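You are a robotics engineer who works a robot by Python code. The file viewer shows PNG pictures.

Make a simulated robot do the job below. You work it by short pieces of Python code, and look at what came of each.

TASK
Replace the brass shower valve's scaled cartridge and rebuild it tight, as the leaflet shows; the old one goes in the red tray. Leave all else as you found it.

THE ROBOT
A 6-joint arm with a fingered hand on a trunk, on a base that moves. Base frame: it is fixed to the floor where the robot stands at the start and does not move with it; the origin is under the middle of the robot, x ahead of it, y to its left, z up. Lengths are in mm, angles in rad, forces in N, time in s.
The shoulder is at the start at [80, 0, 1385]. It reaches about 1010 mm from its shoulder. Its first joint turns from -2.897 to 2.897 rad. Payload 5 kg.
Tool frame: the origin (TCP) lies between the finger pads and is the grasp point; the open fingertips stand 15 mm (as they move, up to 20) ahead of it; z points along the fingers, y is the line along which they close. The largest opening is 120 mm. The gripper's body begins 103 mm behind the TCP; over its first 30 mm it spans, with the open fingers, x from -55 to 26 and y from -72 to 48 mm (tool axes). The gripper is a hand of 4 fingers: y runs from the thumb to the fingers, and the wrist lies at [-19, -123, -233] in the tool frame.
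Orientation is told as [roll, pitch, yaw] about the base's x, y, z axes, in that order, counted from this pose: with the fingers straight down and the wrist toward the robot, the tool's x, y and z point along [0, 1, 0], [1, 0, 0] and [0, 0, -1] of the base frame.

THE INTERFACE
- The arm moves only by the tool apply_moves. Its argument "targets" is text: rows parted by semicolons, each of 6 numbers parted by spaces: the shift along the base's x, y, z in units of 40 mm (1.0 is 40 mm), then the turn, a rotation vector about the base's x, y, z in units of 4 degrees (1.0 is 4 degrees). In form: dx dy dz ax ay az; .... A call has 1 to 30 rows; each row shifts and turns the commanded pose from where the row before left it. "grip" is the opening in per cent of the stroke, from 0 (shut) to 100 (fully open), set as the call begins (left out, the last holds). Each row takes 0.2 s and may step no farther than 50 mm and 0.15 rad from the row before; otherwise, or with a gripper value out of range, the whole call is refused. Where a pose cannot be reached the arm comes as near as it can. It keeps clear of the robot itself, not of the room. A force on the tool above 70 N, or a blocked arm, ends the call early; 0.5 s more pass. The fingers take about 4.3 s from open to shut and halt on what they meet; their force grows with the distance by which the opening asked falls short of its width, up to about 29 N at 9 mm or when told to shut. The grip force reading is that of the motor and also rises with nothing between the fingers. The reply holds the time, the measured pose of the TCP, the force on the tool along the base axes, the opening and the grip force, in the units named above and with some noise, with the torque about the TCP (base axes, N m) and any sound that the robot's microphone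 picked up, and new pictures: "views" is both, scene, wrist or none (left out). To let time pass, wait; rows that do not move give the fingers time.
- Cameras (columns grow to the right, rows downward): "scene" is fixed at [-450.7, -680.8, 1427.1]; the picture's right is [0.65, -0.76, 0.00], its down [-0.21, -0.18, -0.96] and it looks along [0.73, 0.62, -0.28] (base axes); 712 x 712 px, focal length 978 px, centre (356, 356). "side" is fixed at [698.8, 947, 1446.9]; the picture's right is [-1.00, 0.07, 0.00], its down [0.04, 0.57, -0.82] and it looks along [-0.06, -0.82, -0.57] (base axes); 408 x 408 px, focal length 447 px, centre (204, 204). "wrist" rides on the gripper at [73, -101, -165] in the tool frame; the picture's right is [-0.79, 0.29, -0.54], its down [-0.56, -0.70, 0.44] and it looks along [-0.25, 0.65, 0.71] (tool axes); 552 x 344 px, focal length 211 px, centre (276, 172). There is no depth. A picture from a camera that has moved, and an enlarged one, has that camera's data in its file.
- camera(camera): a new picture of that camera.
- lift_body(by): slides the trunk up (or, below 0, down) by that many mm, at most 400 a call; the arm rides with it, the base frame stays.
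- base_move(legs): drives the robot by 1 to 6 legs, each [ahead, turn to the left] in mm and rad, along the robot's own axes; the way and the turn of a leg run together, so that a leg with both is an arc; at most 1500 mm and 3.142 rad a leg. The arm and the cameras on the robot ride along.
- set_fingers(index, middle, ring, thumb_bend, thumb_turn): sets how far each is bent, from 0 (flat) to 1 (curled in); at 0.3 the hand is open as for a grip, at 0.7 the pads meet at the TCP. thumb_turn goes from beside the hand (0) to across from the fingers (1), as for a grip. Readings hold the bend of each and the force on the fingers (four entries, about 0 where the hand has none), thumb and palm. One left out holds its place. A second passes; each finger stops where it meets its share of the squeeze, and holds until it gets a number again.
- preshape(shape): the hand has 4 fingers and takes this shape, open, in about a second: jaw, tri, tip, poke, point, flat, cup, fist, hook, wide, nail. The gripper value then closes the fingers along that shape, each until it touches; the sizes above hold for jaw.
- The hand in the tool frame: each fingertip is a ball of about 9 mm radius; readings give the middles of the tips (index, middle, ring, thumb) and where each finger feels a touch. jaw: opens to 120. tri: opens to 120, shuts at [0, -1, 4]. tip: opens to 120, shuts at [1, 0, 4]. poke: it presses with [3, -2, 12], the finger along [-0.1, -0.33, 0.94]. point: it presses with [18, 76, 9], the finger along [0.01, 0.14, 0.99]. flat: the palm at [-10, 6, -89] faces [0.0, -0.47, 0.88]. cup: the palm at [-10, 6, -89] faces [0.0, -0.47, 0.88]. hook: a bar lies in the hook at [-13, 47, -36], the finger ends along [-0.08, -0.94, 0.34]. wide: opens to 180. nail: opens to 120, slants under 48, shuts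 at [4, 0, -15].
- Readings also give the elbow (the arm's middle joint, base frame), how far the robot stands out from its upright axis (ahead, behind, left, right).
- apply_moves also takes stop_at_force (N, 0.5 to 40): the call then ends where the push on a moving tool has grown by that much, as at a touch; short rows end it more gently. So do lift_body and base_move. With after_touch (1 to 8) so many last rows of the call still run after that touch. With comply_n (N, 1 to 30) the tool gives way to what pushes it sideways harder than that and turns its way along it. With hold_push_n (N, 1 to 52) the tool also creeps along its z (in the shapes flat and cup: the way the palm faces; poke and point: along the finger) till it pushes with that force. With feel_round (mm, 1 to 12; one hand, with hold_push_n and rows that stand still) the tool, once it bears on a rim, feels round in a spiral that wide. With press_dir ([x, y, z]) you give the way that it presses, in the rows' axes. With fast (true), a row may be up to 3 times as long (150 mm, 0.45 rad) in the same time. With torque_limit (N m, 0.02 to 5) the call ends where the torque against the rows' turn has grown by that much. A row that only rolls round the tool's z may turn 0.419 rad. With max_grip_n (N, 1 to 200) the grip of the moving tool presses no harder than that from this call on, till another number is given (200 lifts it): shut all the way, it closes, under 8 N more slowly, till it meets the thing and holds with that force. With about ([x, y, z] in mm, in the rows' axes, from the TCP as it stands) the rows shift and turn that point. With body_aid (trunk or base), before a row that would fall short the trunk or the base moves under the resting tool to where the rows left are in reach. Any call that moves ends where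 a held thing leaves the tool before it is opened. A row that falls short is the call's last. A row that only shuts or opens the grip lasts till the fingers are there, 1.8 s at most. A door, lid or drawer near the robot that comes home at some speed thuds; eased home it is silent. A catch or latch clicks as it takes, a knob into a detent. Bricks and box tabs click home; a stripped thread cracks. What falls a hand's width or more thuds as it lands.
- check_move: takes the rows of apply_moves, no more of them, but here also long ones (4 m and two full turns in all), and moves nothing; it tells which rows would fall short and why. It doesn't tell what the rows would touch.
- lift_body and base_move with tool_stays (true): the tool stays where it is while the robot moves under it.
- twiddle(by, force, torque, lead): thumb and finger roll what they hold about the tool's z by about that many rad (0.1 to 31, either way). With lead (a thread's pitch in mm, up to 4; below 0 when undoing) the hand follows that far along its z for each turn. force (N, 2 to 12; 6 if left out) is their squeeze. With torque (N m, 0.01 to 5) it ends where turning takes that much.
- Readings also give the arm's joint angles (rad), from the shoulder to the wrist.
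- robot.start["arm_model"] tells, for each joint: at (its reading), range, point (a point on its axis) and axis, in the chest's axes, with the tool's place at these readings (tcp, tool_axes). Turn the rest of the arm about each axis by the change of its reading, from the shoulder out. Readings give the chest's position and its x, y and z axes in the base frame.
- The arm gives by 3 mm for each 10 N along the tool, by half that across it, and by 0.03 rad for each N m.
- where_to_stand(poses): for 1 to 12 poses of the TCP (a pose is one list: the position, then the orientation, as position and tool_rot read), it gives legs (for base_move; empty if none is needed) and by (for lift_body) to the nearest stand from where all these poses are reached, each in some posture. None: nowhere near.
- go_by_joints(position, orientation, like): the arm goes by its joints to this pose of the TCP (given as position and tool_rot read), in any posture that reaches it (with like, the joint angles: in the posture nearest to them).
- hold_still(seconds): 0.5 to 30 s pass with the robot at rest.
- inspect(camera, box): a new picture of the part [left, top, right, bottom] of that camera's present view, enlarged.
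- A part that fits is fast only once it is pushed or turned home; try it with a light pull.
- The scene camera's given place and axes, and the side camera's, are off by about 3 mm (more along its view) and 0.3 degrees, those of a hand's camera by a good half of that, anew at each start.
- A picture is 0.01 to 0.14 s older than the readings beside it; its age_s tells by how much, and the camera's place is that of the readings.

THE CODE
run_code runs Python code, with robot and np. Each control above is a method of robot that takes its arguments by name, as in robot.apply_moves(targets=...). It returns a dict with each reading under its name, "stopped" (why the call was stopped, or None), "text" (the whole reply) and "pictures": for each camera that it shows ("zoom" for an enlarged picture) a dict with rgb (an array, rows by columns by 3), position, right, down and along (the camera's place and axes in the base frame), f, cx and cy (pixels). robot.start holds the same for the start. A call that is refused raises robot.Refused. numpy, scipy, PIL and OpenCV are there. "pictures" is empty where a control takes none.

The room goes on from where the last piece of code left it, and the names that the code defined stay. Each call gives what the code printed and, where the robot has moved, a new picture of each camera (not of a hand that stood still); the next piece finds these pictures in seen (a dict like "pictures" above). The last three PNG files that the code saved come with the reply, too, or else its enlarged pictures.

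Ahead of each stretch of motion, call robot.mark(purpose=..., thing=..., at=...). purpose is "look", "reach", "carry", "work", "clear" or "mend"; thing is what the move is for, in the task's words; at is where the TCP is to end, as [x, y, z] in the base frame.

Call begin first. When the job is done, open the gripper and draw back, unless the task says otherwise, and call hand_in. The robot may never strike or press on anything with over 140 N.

Request:
begin()

```text
The code runs in /workdir/runs/start0.
time_s: 0.0
position: [473.1, 536.0, 1010.2]
tool_rot: [-0.001, 0.0, 0.0]
contact_force: [0.0, -0.6, 0.2]
ft_torque: [-0.01, 0.01, 0.01]
width: 119.6
gripper_force: 0.0
shape: jaw
bend: [0.3, 0.3, 0.3, 0.3, 0.97]
finger forces: [0.0, 0.1, 0.0, 0.1, 0.0, 0.0]
fingertips: [[7.7, 67.9, 4.0], [-14.0, 69.4, 5.9], [-36.4, 69.0, 0.4], [-0.3, -69.0, 1.6]]
joint angles: [-1.087, 0.654, 0.0, 1.508, -0.576, -1.784, 0.852]
elbow: [208.8, 245.7, 1087.4]
trunk travel left (down, up): [-664.0, 176.0]
robot x, y, heading: [-3.2, -1.2, -0.003]
stands out: [566.0, 296.0, 626.0, 338.0]
chest position: [-0.7, 1.1, 1384.8]
chest axes: [[1.0, 0.0, -0.0001], [0.0, 1.0, -0.0002], [0.0001, 0.0002, 1.0]]
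at 0 s; pictures: scene, wrist, side
```

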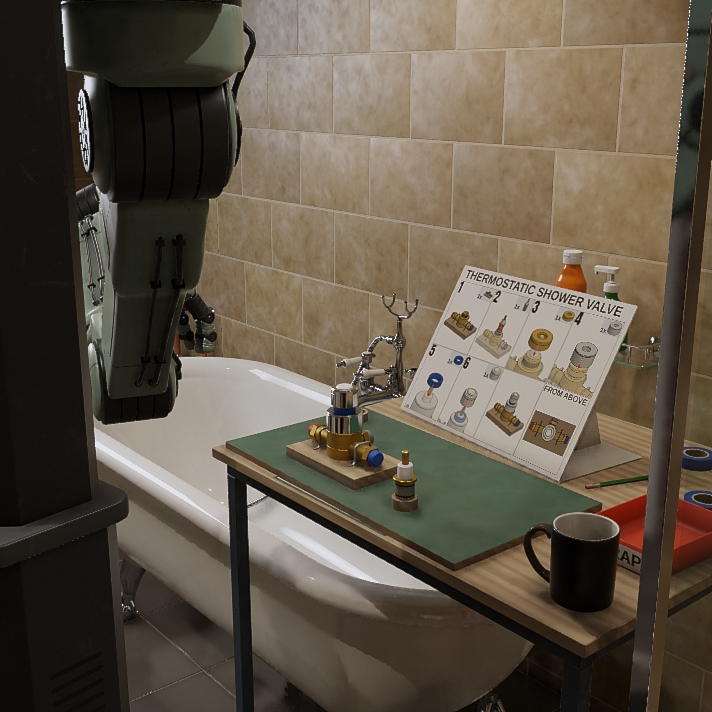

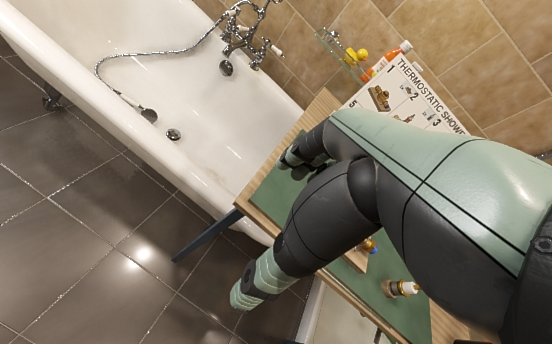

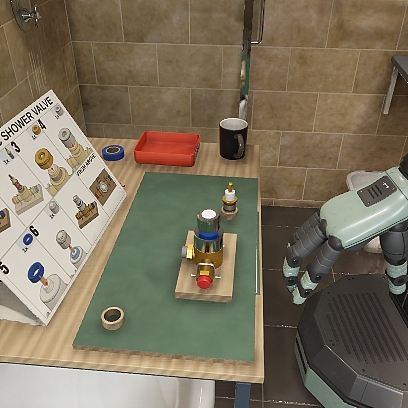

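```python
from PIL import Image
import json
def save(p,name,scale=1):
    im=Image.fromarray(p['rgb'].astype(np.uint8))
    if scale!=1: im=im.resize((int(im.width*scale),int(im.height*scale)),Image.LANCZOS)
    im.save(name)
def zoom(cam,box,name=None):
    r=robot.inspect(camera=cam,box=box)
    p=r['pictures']['zoom']
    if name: save(p,name)
    return p
z1=zoom('scene',[395,255,645,505],'a.png')
z2=zoom('scene',[420,275,540,395],'b.png')
z3=zoom('scene',[505,290,635,420],'c.png')
print(z1['rgb'].shape,{k:v for k,v in z1.items() if k!='rgb'})
print(robot.start.keys())
print(robot.start['arm_model'])
```

```text
(712, 712, 3) {'position': array([-450.7, -680.8, 1427.1]), 'right': array([ 0.6494, -0.7604,  0.    ]), 'down': array([-0.2091, -0.1786, -0.9614]), 'along': array([ 0.7311,  0.6244, -0.275 ]), 'f': 2785.6, 'cx': -111.1, 'cy': 287.6, 'age_s': 0.028}
dict_keys(['stopped', 'text', 'time_s', 'position', 'tool_rot', 'contact_force', 'ft_torque', 'width', 'gripper_force', 'shape', 'bend', 'finger forces', 'fingertips', 'joint angles', 'elbow', 'trunk travel left (down, up)', 'robot x, y, heading', 'stands out', 'chest position', 'chest axes', 'pictures', 'arm_model'])
{'at': [-1.08647, 0.65363, 0.0, 1.50709, -0.57578, -1.7839, 0.8519], 'range': [[-2.86234, 2.86234], [-1.15192, 2.16421], [0.0, 0.0], [0.03491, 2.56563], [-2.86234, 2.86234], [-2.00713, 2.00713], [-3.00197, 3.00197]], 'point': [[79.9, -0.3, 105.1], [79.9, -0.3, 0.1], [114.5, 65.5, -96.9], [209.5, 246.1, -299.5], [261.6, 345.1, -271.2], [351.0, 515.1, -142.5], [393.1, 515.1, -198.4]], 'axis': [[0.0001, 0.0002, -1.0], [0.885, -0.4656, 0.0], [0.0, 0.0, 0.0], [0.885, -0.4656, 0.0], [0.3868, 0.7353, 0.5565], [0.6013, -0.6587, 0.4523], [0.6015, 0.0005, -0.7988]], 'slides': [False, False, False, False, False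, False, False], 'tcp': [473.8, 534.7, -375.6], 'tool_axes': [[-0.0002, 1.0, 0.0005], [1.0, 0.0002, -0.0003], [-0.0003, 0.0005, -1.0]]}
at 0 s; pictures: a.png, b.png, c.png
```

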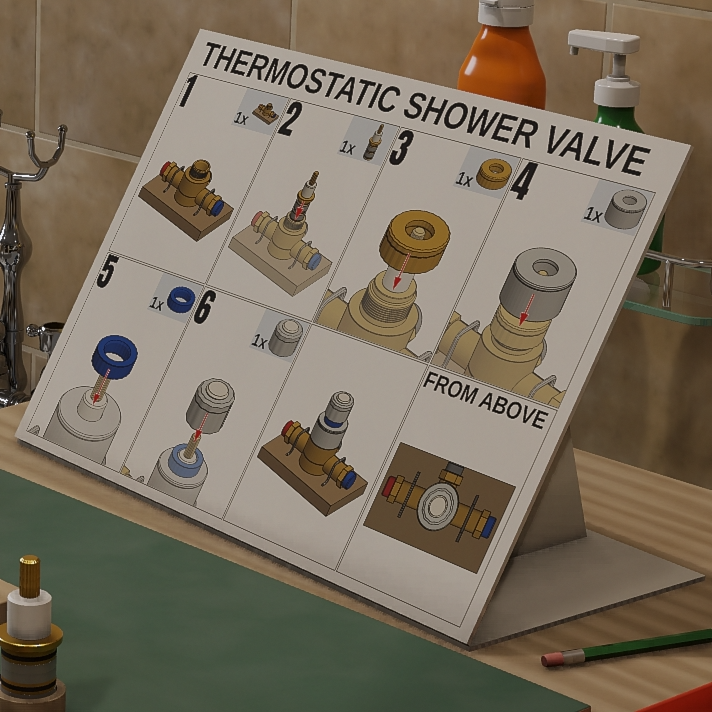

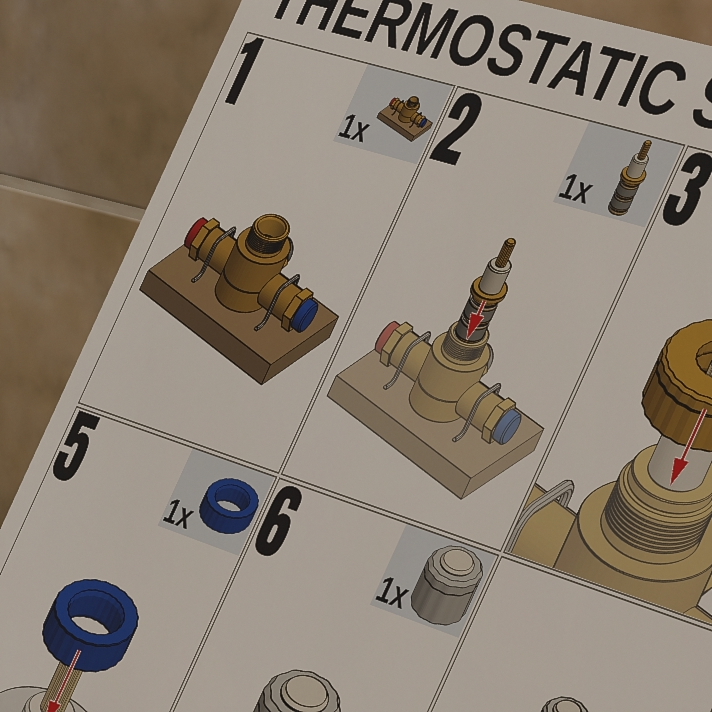

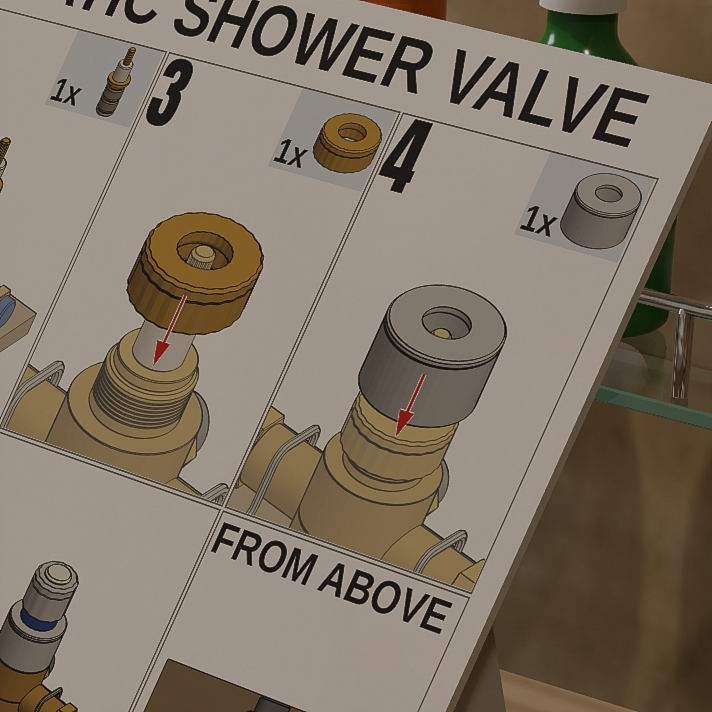

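```python
z1=zoom('scene',[400,335,520,455],'a.png')
z2=zoom('scene',[470,365,590,485],'b.png')
z3=zoom('scene',[285,372,405,492],'c.png')
```

```text
at 0 s; pictures: a.png, b.png, c.png
```

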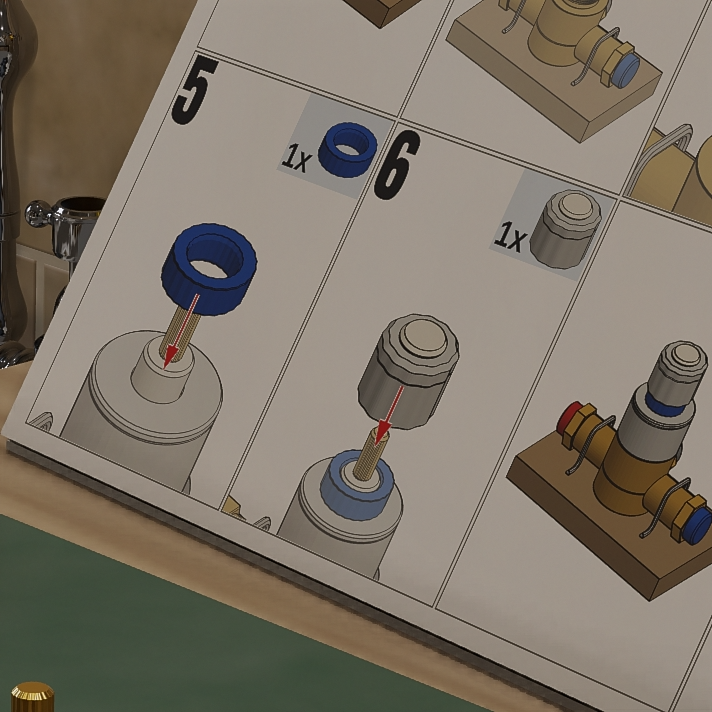

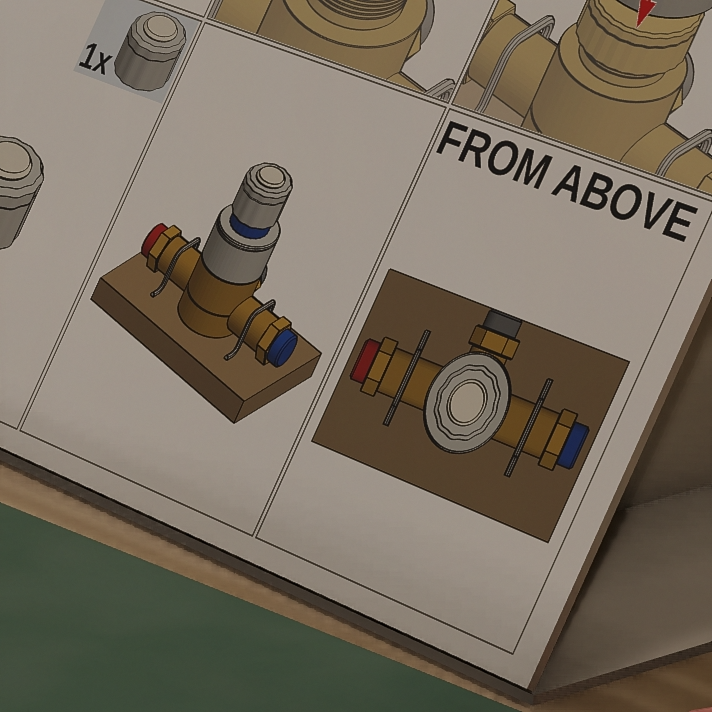

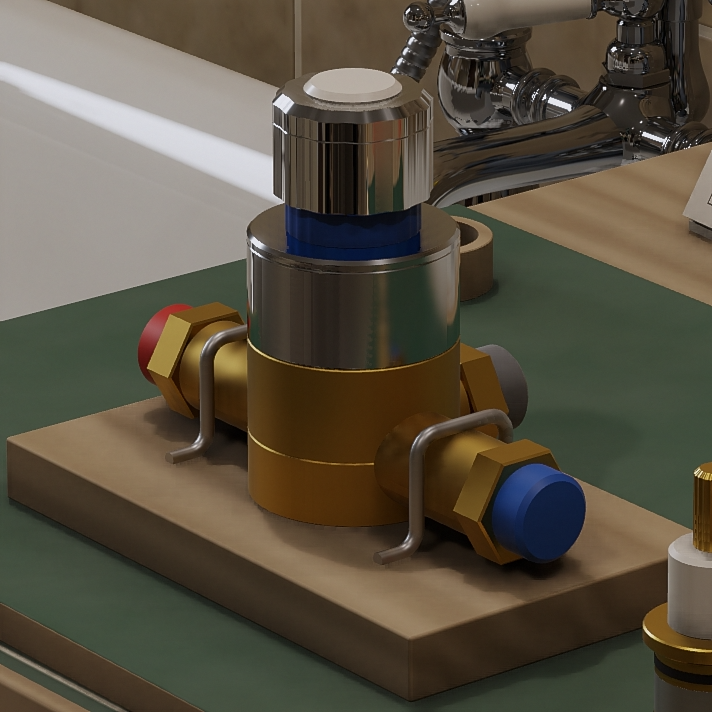

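```python
z4=zoom('side',[160,190,270,300],'a.png')
z5=zoom('scene',[365,440,445,520],'b.png')
z6=zoom('side',[60,110,330,380],'c.png')
```

```text
at 0 s; pictures: a.png, b.png, c.png
```

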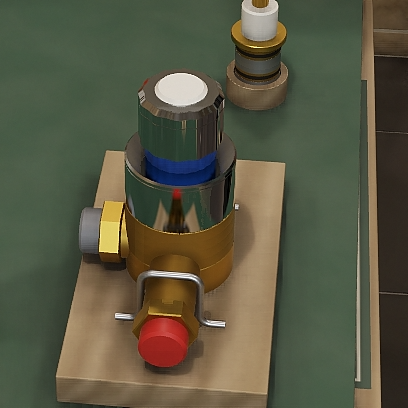

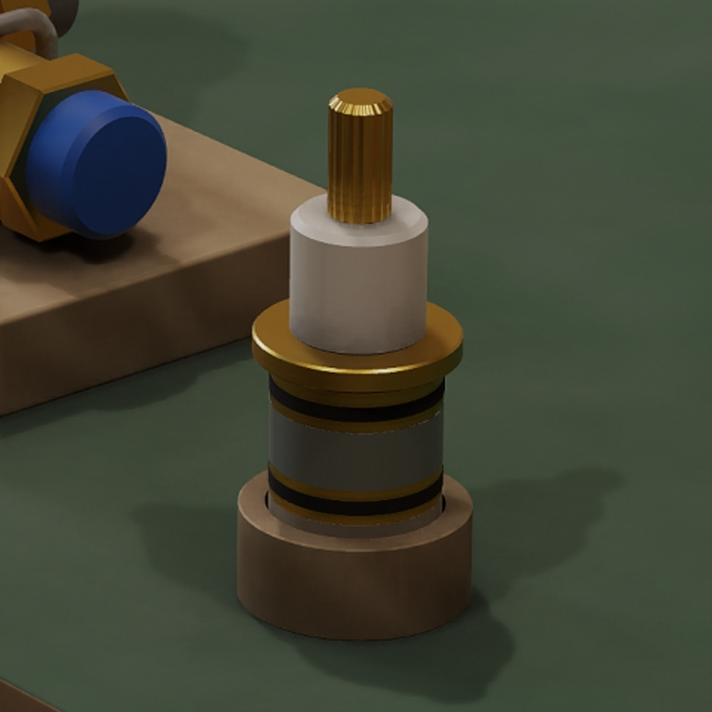

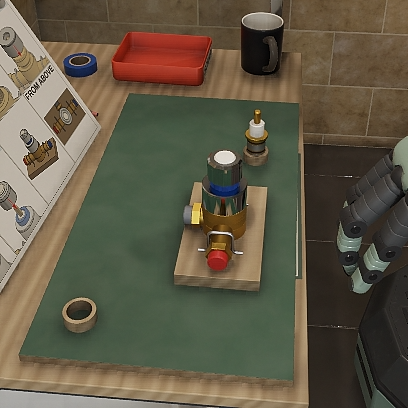

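```python
def ray(p,u,v):
    d=p['along']+p['right']*(u-p['cx'])/p['f']+p['down']*(v-p['cy'])/p['f']
    return np.array(p['position'],float),d/np.linalg.norm(d)
def tri(*obs):
    A=np.zeros((3,3));b=np.zeros(3);rs=[]
    for p,u,v in obs:
        o,d=ray(p,u,v);M=np.eye(3)-np.outer(d,d);A+=M;b+=M@o;rs.append((o,M))
    x=np.linalg.solve(A,b)
    return x,[round(float(np.linalg.norm(M@(x-o))),2) for o,M in rs]
def proj(p,X):
    d=np.array(X,float)-p['position']
    z=d@p['along']
    return np.array([p['cx']+p['f']*(d@p['right'])/z,p['cy']+p['f']*(d@p['down'])/z])
def onz(p,u,v,z):
    o,d=ray(p,u,v);return o+d*(z-o[2])/d[2]
np.set_printoptions(precision=2,suppress=True,linewidth=160)
s1=zoom('scene',[305,375,385,455],'a.png')
d1=zoom('side',[174,202,242,270]); save(d1,'b.png',2)
d2=zoom('side',[205,175,255,225]); save(d2,'c.png',2)
print(d1['rgb'].shape)
```

```text
(408, 408, 3)
at 0 s; pictures: a.png, b.png, c.png
```

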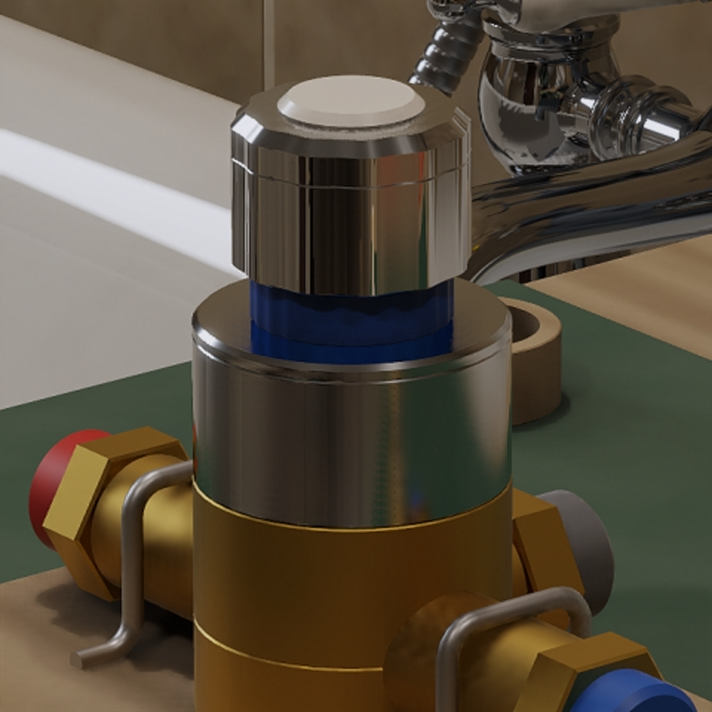

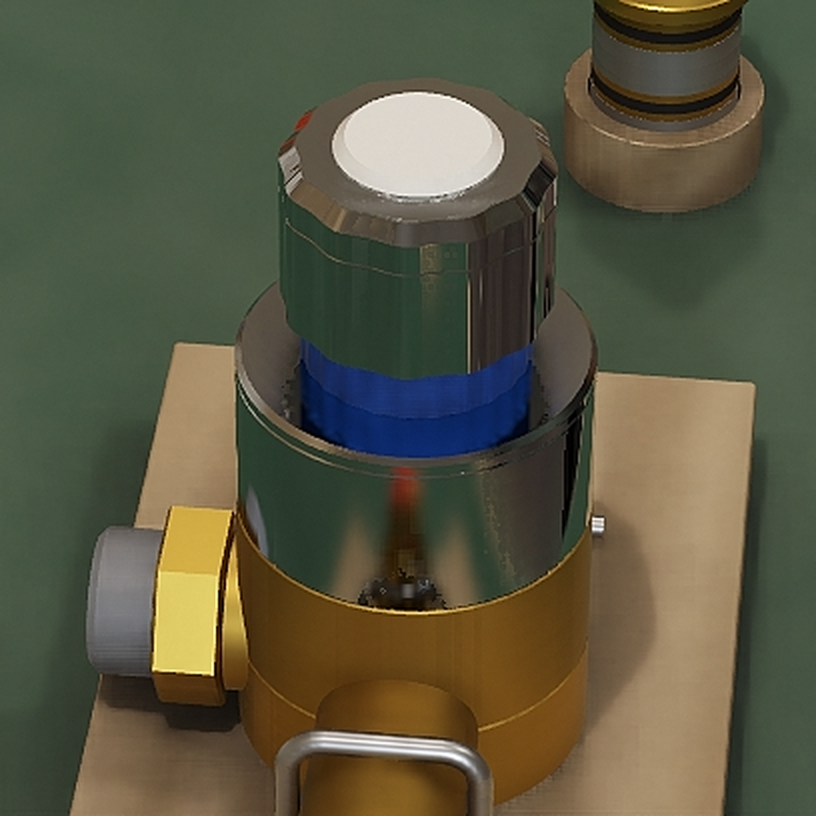

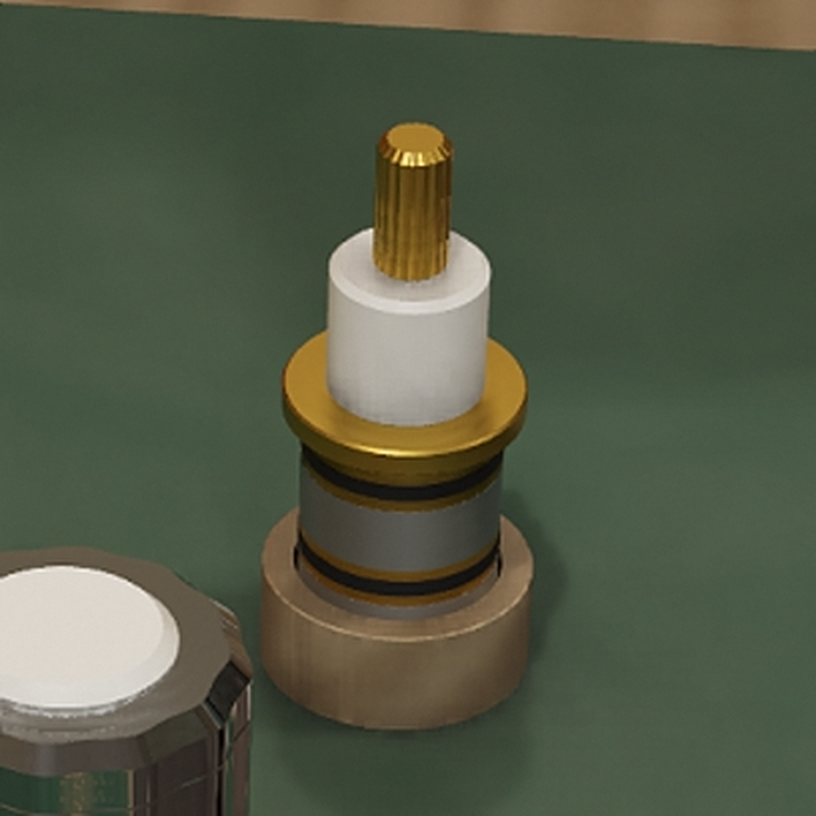

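```python
K,e=tri((s1,351.5,94),(d1,417/2,137/2));print('knob top',K,e)
N,e=tri((z5,360.5,96),(d2,415/2,137/2));print('new tip',N,e)
S0=robot.start['pictures']['scene'];D0=robot.start['pictures']['side'];W0=robot.start['pictures']['wrist']
print({k:v for k,v in W0.items() if k!='rgb'})
# block corners
print('block corner (-x,+y)',tri((z3,7,438),(z4,269,394)))
print('block corner (-x,-y)',tri((z3,411,639),(z4,284,162)))
print('mat corner',tri((S0,225,442),(D0,254.5,360.5)))
print('mat corner',tri((S0,455,563),(D0,258,177.5)))
print('mat corner',tri((S0,601,503),(D0,145.5,172)))
def depth(p,X): return (np.array(X)-p['position'])@p['along']
sc=depth(s1,K)/s1['f'];print('mm/px',sc,'knob',(472-231)*sc,'sleeve',(513-191)*sc*1.008,'ring',(454-250)*sc)
sc2=depth(z5,N)/z5['f'];print(sc2,'spindle',64*sc2,'white',138*sc2*1.005,'flange',212*sc2*1.01,'body',175*sc2*1.012,'holder',235*sc2*1.016)
```

```text
knob top [642.04 278.95 961.43] [2.76, 2.76]
new tip [578.35 107.85 915.9 ] [1.93, 1.93]
{'position': array([ 373.4,  607.8, 1174.1]), 'right': array([ 0.29, -0.79,  0.54]), 'down': array([-0.7 , -0.56, -0.44]), 'along': array([ 0.65, -0.25, -0.71]), 'f': 211.1, 'cx': 276.0, 'cy': 172.0, 'age_s': 0.036}
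block corner (-x,+y) (array([607.71, 378.04, 845.88]), [4.38, 4.38])
block corner (-x,-y) (array([574.74, 201.06, 846.92]), [2.39, 2.39])
mat corner (array([587.25, 503.69, 827.87]), [4.04, 4.04])
mat corner (array([482.99, -47.11, 832.03]), [1.49, 1.49])
mat corner (array([ 778.74, -100.44,  829.07]), [0.03, 0.03])
mm/px 0.1753262541465485 knob 42.25362724931819 sleeve 56.90669426587013 ring 35.766555845895894
0.15914268609554863 spindle 10.185131910115112 white 22.071499134591637 flange 34.07563194677888 body 28.18416970752166 holder 37.99690773217319
at 0 s; pictures: none, as the robot has not moved
```

```python
from PIL import ImageDraw
import cv2
def zat(cam,X,half,P=None):
    P=P or {'scene':S0,'side':D0}[cam]
    u,v=proj(P,X); H,Wd=P['rgb'].shape[:2]
    hx=half*(Wd/H); 
    l=int(round(min(max(u-hx,0),Wd-2*hx)));t=int(round(min(max(v-half,0),H-2*half)))
    return zoom(cam,[l,t,l+int(2*hx),t+int(2*half)])
def sheet(ps,name,size=400,cols=3,grid=True):
    rows=(len(ps)+cols-1)//cols
    w=int(size*ps[0]['rgb'].shape[1]/ps[0]['rgb'].shape[0])
    out=Image.new('RGB',(w*cols,size*rows))
    qs=[]
    for i,p in enumerate(ps):
        k=size/p['rgb'].shape[0]
        im=Image.fromarray(p['rgb'].astype(np.uint8)).resize((int(p['rgb'].shape[1]*k),size),Image.LANCZOS)
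        ox,oy=(i%cols)*w,(i//cols)*size
        out.paste(im,(ox,oy))
        q=dict(p);q['f']=p['f']*k;q['cx']=p['cx']*k+ox;q['cy']=p['cy']*k+oy;qs.append(q)
    out.save(name);return qs
w1=zoom('wrist',[330,225,490,325]);save(w1,'a.png',2)
w2=zoom('wrist',[215,130,375,230]);save(w2,'b.png',2)
w3=zoom('wrist',[300,35,460,135]);save(w3,'c.png',2)
print(w1['rgb'].shape)
```

```text
(344, 552, 3)
at 0 s; pictures: a.png, b.png, c.png
```

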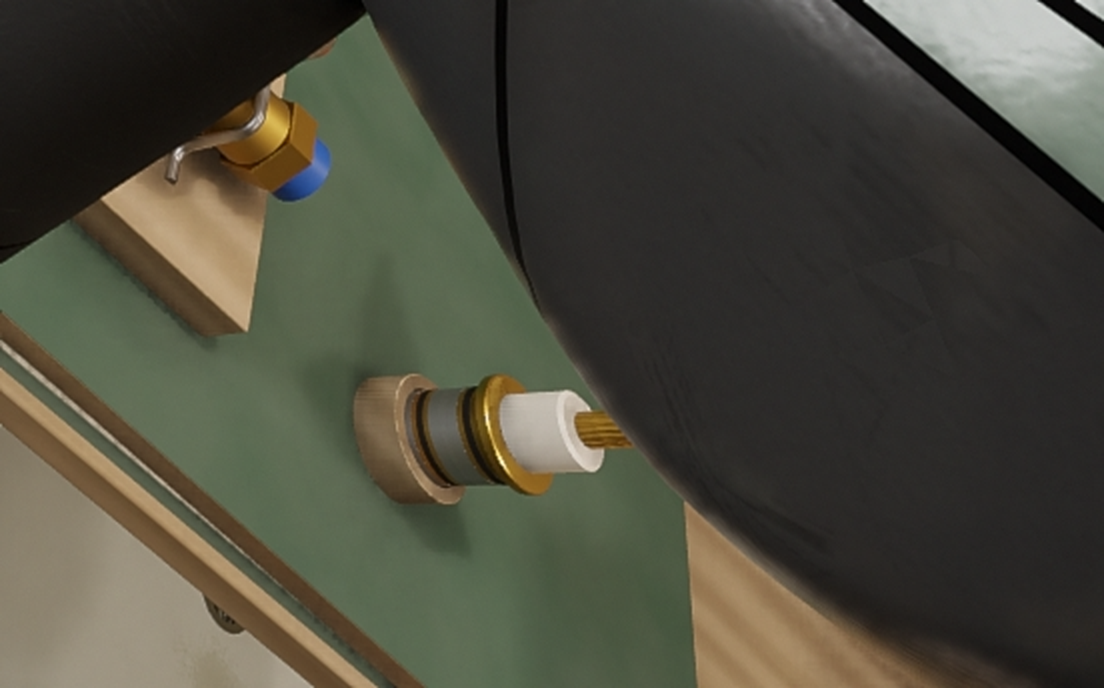

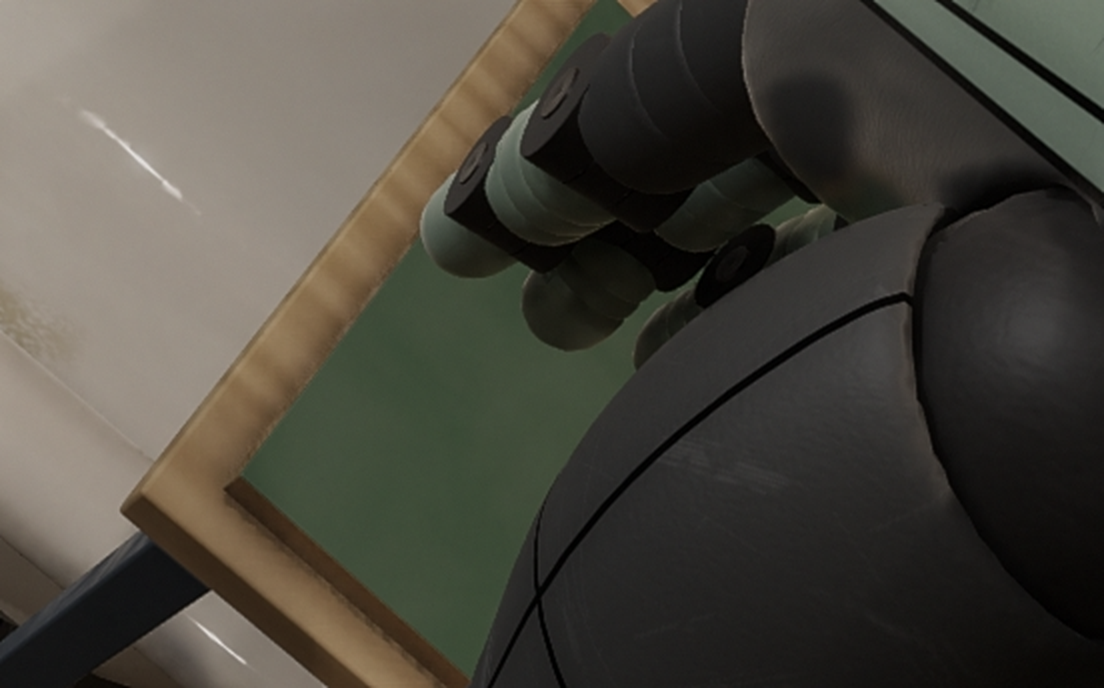

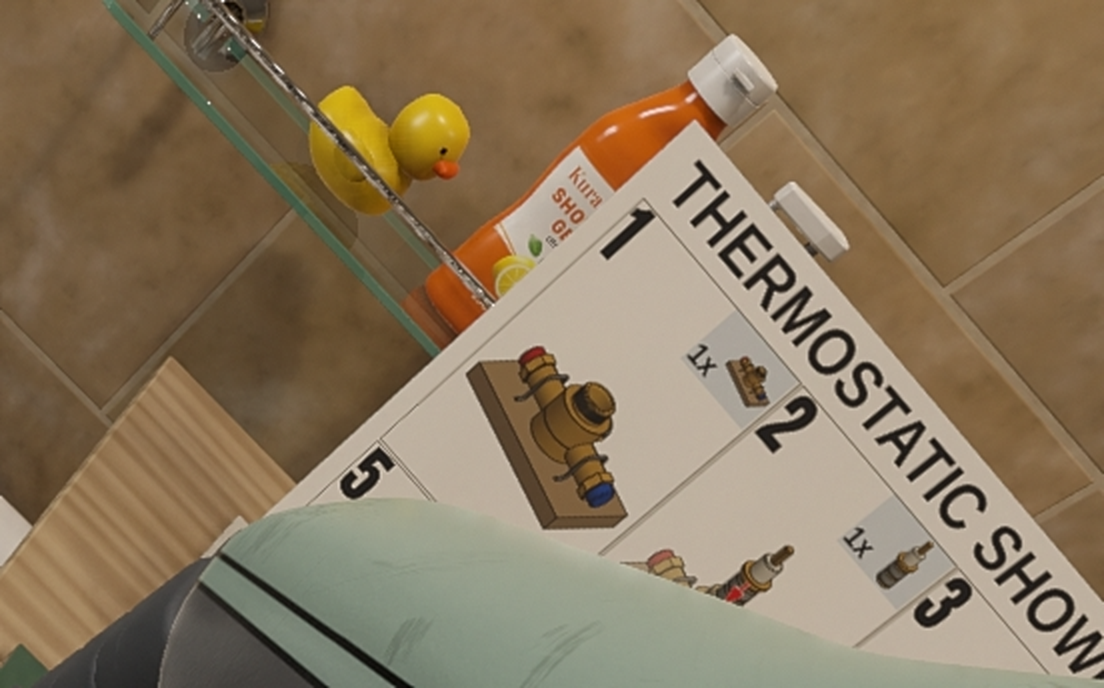

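```python
np.set_printoptions(precision=3,suppress=True,linewidth=160)
L={'mat_nl':[587,503,828],'mat_nr':[483,-47,830],'mat_fr':[779,-100,829],'blk_nl':[607.7,378,846],'blk_nr':[574.7,201,846.9]}
L['lf_tr']=tri((S0,637,306),(D0,52,89))[0]
L['lf_br']=tri((S0,559,480),(D0,127,195))[0]
L['lf_bl']=tri((S0,400,408),(D0,48,322))[0]
L['tb_nl']=tri((S0,212,449),(D0,263,377))[0]
print(L)
qs=sheet([zat('scene',X,12) for X in L.values()],'a.png',330)
qd=sheet([zat('side',X,12) for X in L.values()],'b.png',330)
d3=zoom('side',[272,248,336,312]);save(d3,'c.png',2)
```

```text
{'mat_nl': [587, 503, 828], 'mat_nr': [483, -47, 830], 'mat_fr': [779, -100, 829], 'blk_nl': [607.7, 378, 846], 'blk_nr': [574.7, 201, 846.9], 'lf_tr': array([ 966.583,  -47.676, 1083.7  ]), 'lf_br': array([823.921,  -5.144, 822.277]), 'lf_bl': array([936.22 , 395.398, 822.232]), 'tb_nl': array([576.087, 524.879, 813.26 ])}
at 0 s; pictures: a.png, b.png, c.png
```

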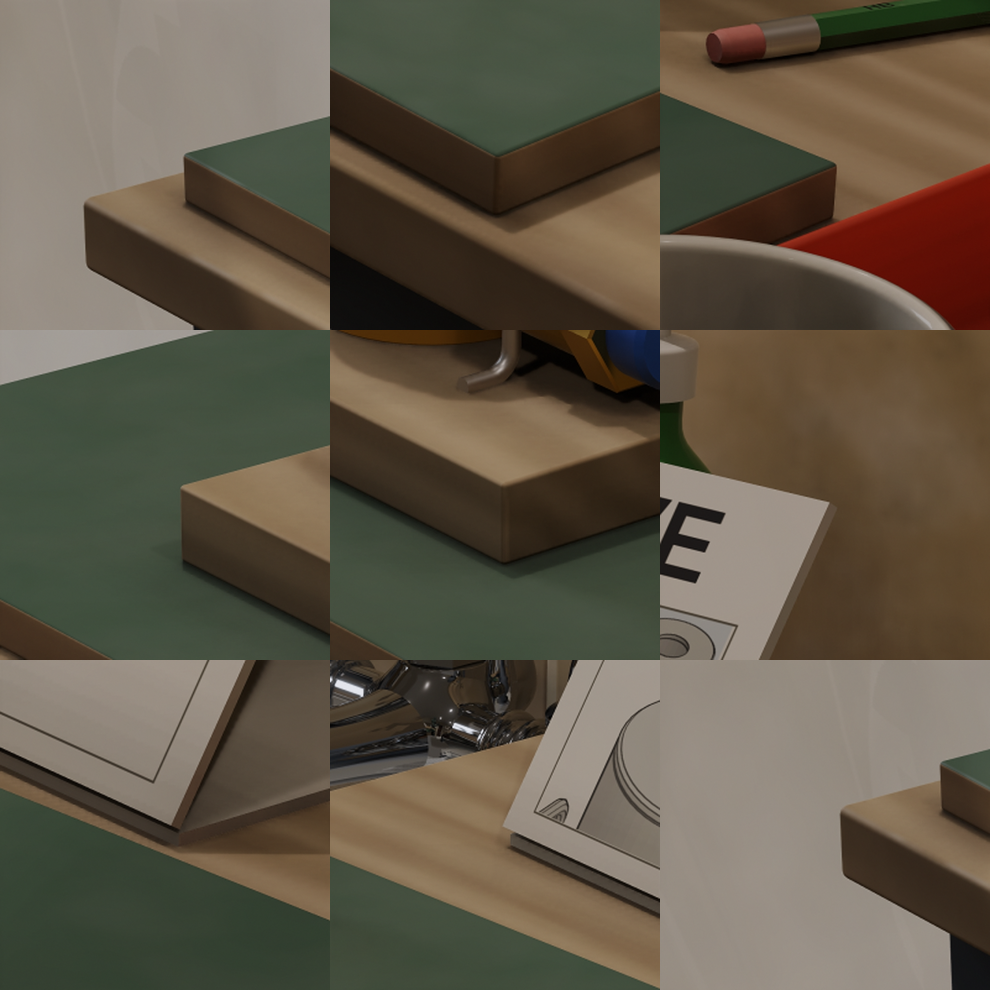

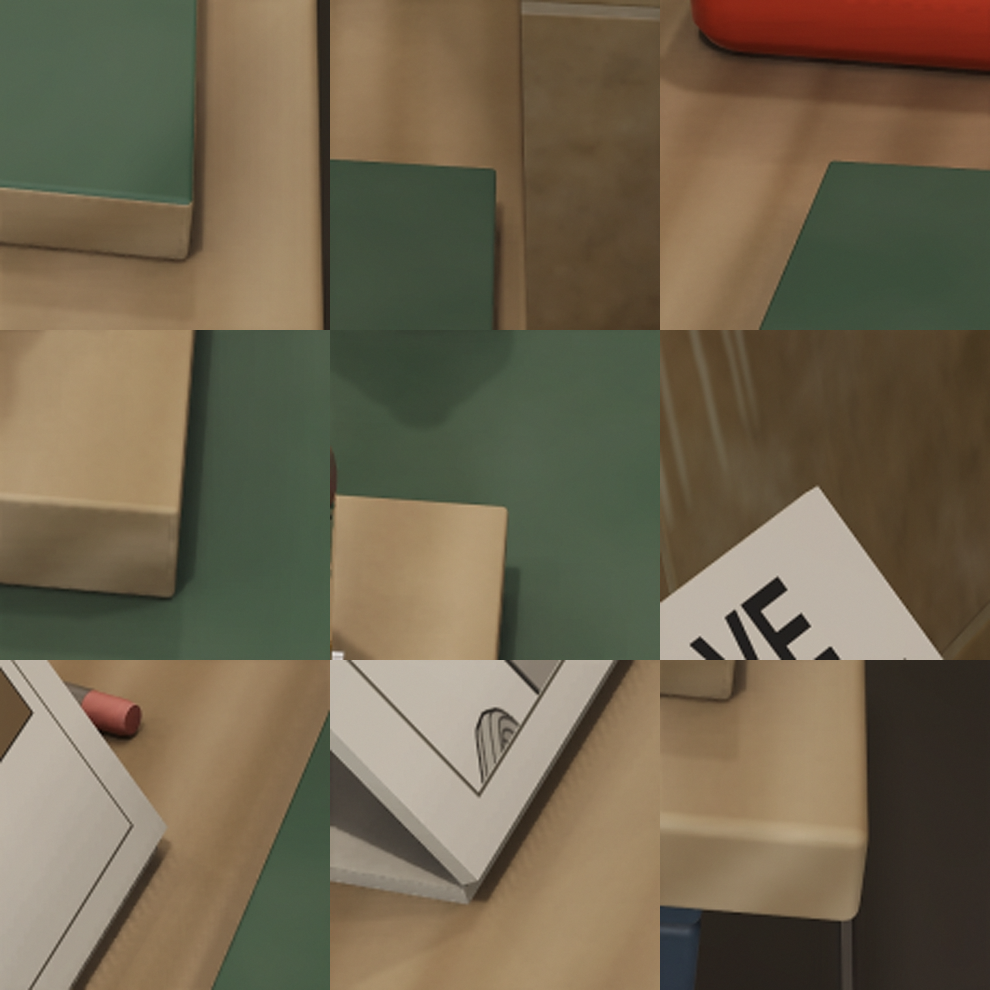

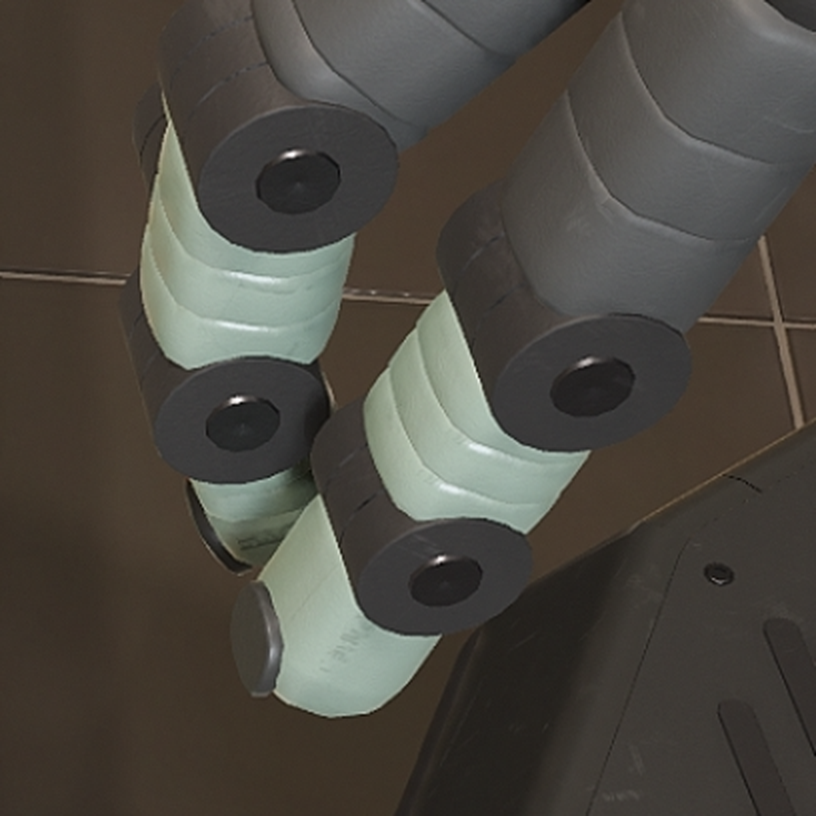

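```python
from scipy.optimize import least_squares
from scipy.spatial.transform import Rotation as Rot
R0=np.array([[0,1,0],[1,0,0],[0,0,-1]],float).T
def toolR(rot): return Rot.from_euler('xyz',rot).as_matrix()@R0
def t2b(r,v): return np.array(r['position'])+toolR(r['tool_rot'])@np.array(v,float)
def corr(p,c):
    # c: 3 shifts (camera axes), 3 rotvec (camera axes)
    Rm=np.array([p['right'],p['down'],p['along']]).T
    R2=Rm@Rot.from_rotvec(c[3:]).as_matrix()
    q=dict(p);q['position']=np.array(p['position'])+Rm@c[:3];q['right'],q['down'],q['along']=R2.T
    return q
OBS=[] # name, cam, pic, u,v, sigma_mm
names=list(L)
sp=[(184,155),(497,157),(837,164),(181,487),(505,486),(830,502),(179,829),(503,827),(840,810)]
dp=[(192,203),(496,170),(831,161),(179,512),(508,507),(818,486),(166,829),(478,883),(867,830)]
for n,a,b,pa,pb in zip(names,qs,qd,sp,dp):
    s=1.5 if n=='tb_nl' else 0.4
    OBS+=[(n,'scene',a,*pa,s),(n,'side',b,*pb,s)]
OBS+=[('knob','scene',s1,351.5,94,0.3),('knob','side',d1,417/2,137/2,0.3),('new','scene',z5,360.5,96,0.3),('new','side',d2,415/2,137/2,0.3)]
OBS+=[('blk_nr','wrist',w1,248/2,332/2,0.6),('mat_nl','wrist',w2,240/2,476/2,0.6),('tb_nl','wrist',w2,135/2,492/2,1.5)]
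OBS+=[('lf_tl','wrist',w3,696/2,121/2,0.7)]
zt=zoom('scene',[395,255,645,505])
OBS+=[('lf_tl','scene',zt,200,29,0.7),('lf_1','wrist',w3,645/2,199/2,0.7),('lf_1','scene',zt,186.5,69.5,0.7)]
OBS+=[('neww','wrist',w1,581/2,430/2,1.0),('neww','scene',z5,359.5,215,0.5),('neww','side',d2,410/2,263/2,0.5)]
st=robot.start
FIX={'idx0':(t2b(st,st['fingertips'][0]),1.0),'mid0':(t2b(st,st['fingertips'][1]),1.0)}
OBS+=[('idx0','wrist',w2,472/2,226/2,0.7),('mid0','wrist',w2,573/2,301/2,0.7),('idx0','side',d3,338/2,630/2,1.0)]
CAMS=['scene','side','wrist']
CON=[lambda P:(P['mat_nl'][2]-P['mat_nr'][2])/0.2,lambda P:(P['mat_nl'][2]-P['mat_fr'][2])/0.2,lambda P:(P['blk_nl'][2]-P['blk_nr'][2])/0.2,
     lambda P:(P['lf_bl'][2]-P['lf_br'][2])/0.3,lambda P:(P['lf_tl'][2]-P['lf_tr'][2])/0.3,lambda P:(P['new'][0]-P['neww'][0])/0.2,lambda P:(P['new'][1]-P['neww'][1])/0.2]
def bundle(verbose=True):
    global C,PT
    ns=sorted({o[0] for o in OBS})
    x0=[np.zeros(18)]
    for n in ns:
        x0.append(FIX[n][0] if n in FIX else tri(*[(o[2],o[3],o[4]) for o in OBS if o[0]==n])[0])
    x0=np.concatenate(x0)
    sig=np.array([3,3,5,.005,.005,.005]*2+[1.7,1.7,2.8,.003,.003,.003])
    def f(x):
        P={n:x[18+3*i:21+3*i] for i,n in enumerate(ns)}
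        res=list(x[:18]/sig)
        for n,c,p,u,v,s in OBS:
            i=CAMS.index(c);q=corr(p,x[6*i:6*i+6])
            res+=list((proj(q,P[n])-[u,v])*depth(q,P[n])/q['f']/s)
        for n,(X,s) in FIX.items(): res+=list((P[n]-X)/s)
        res+=[c(P) for c in CON]
        return np.array(res)
    r=least_squares(f,x0,x_scale=np.r_[sig,np.ones(len(x0)-18)])
    cov=np.linalg.inv(r.jac.T@r.jac);sd=np.sqrt(np.diag(cov))
    C={c:r.x[6*i:6*i+6] for i,c in enumerate(CAMS)}
    PT={n:r.x[18+3*i:21+3*i] for i,n in enumerate(ns)}
    if verbose:
        print('cost',r.cost,len(r.fun)-len(x0));print(C)
        for i,n in enumerate(ns): print(n,PT[n],sd[18+3*i:21+3*i])
        for k,o in enumerate(OBS):
            e=r.fun[18+2*k:20+2*k]
            if np.abs(e).max()>1.5: print('res',o[0],o[1],e)
bundle()
```

```text
cost 8.280397436140298 35
{'scene': array([-1.159, -2.267, -1.052,  0.002, -0.008, -0.002]), 'side': array([ 1.613,  0.156, -1.641, -0.003, -0.001, -0.002]), 'wrist': array([-0.833,  1.85 ,  2.081, -0.004, -0.001,  0.002])}
blk_nl [605.465 390.12  850.475] [1.253 1.22  1.457]
blk_nr [572.884 213.5   850.489] [1.329 1.422 1.453]
idx0 [ 541.471  544.117 1006.206] [0.83  0.777 0.842]
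knob [640.367 292.728 965.915] [1.249 1.331 1.305]
lf_1 [1057.206  367.966 1061.326] [2.685 1.587 1.519]
lf_bl [933.106 412.018 825.64 ] [1.963 1.421 1.607]
lf_br [821.201   5.842 825.522] [1.947 1.966 1.593]
lf_tl [1077.092  371.756 1086.533] [2.695 1.606 1.408]
lf_tr [ 965.051  -33.196 1086.519] [2.088 2.175 1.377]
mat_fr [777.972 -89.007 832.484] [1.987 2.149 1.528]
mat_nl [584.987 515.835 832.454] [1.185 1.052 1.514]
mat_nr [483.297 -33.992 832.454] [1.679 1.922 1.522]
mid0 [ 542.623  521.577 1004.653] [0.877 0.793 0.871]
new [577.918 121.067 919.222] [1.394 1.578 1.363]
neww [577.927 121.061 898.764] [1.398 1.583 1.41 ]
tb_nl [571.029 535.9   820.023] [1.523 1.41  1.969]
at 0 s; pictures: 036_zoom.png
```

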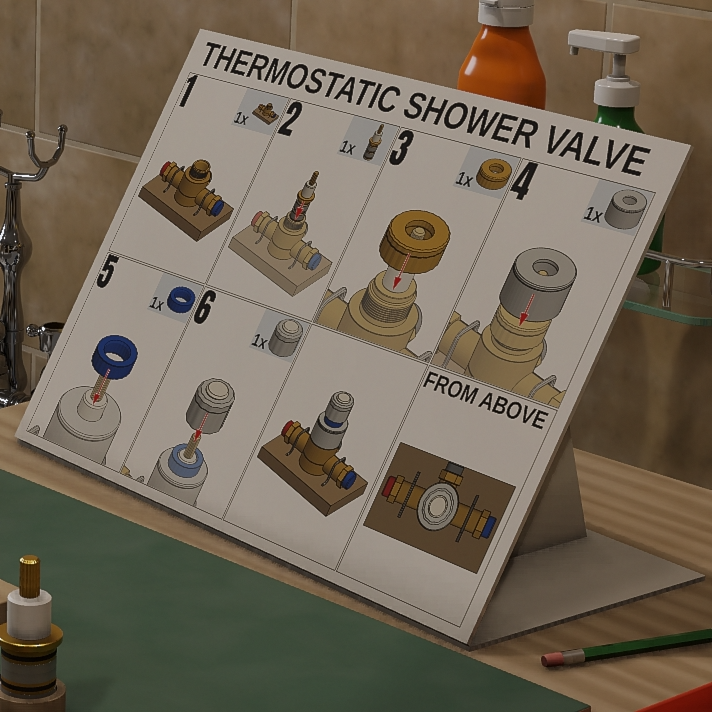

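```python
def cc(p,cam): return corr(p,C[cam])
def hfront(p,cam,ax,r,u,v):
    # height where ray hits the near side of vertical cylinder radius r
    o,d=ray(cc(p,cam),u,v)
    a=d[:2]@d[:2];b=2*d[:2]@(o[:2]-ax[:2]);c=(o[:2]-ax[:2])@(o[:2]-ax[:2])-r*r
    t=(-b-np.sqrt(max(b*b-4*a*c,0)))/(2*a)
    return round(float((o+t*d)[2]),1)
V=PT['knob'].copy();NW=PT['new'].copy()
for n,r,u,v in [('knob top edge',19,352,141),('knob chamfer',21,352,158),('knob line',21,352,187),('knob bottom',21,352,296),('ring bottom',18,352,341),('sleeve top',27,352,367),('sleeve chamfer',28.5,352,376),('sleeve bottom',28.5,352,528),('body line',28.5,352,670)]:
    print(n,hfront(s1,'scene',V,r,u,v))
print('body bottom',hfront(z3,'scene',V,28.5,353,526))
print('ring bottom side',hfront(d1,'side',V,18,410/2,418/2),'knob bottom side',hfront(d1,'side',V,21,410/2,379/2),'sleeve b',hfront(d1,'side',V,28.5,410/2,612/2))
for n,r,u,v in [('spindle bottom',5,360,223),('white top',11,359,246),('white bottom',11,358,354),('flange top',17,357,374),('flange bottom',17,357,392),('holder top',19,355,549),('holder bottom',19,355,640)]:
    print(n,hfront(z5,'scene',NW,r,u,v))
Dc=cc(D0,'side');Sc=cc(S0,'scene')
print('empty holder',onz(cc(z6,'side'),79.5,309,848))
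print('tray rim',[onz(cc(z6,'side'),u,v,855) for u,v in [(128,32),(213,36),(205,65),(111,61)]])
print('mug',onz(cc(z6,'side'),262,21,915))
zt=zoom('side',[120,105,260,245]);save(zt,'a.png',2)
zs=zoom('scene',[512,440,712,640],'b.png')
```

```text
knob top edge 963.4
knob chamfer 960.9
knob line 955.6
knob bottom 935.6
ring bottom 926.2
sleeve top 924.6
sleeve chamfer 923.4
sleeve bottom 895.3
body line 868.7
body bottom 851.2
ring bottom side 925.6 knob bottom side 935.7 sleeve b 895.4
spindle bottom 899.4
white top 897.9
white bottom 879.4
flange top 878.5
flange bottom 875.4
holder top 849.1
holder bottom 833.2
empty holder [816.179 415.075 848.   ]
tray rim [array([ 785.361, -289.652,  855.   ]), array([ 617.634, -259.728,  855.   ]), array([ 640.222, -141.99 ,  855.   ]), array([ 812.327, -169.709,  855.   ])]
mug [ 531.214 -193.099  915.   ]
at 0 s; pictures: a.png, b.png
```

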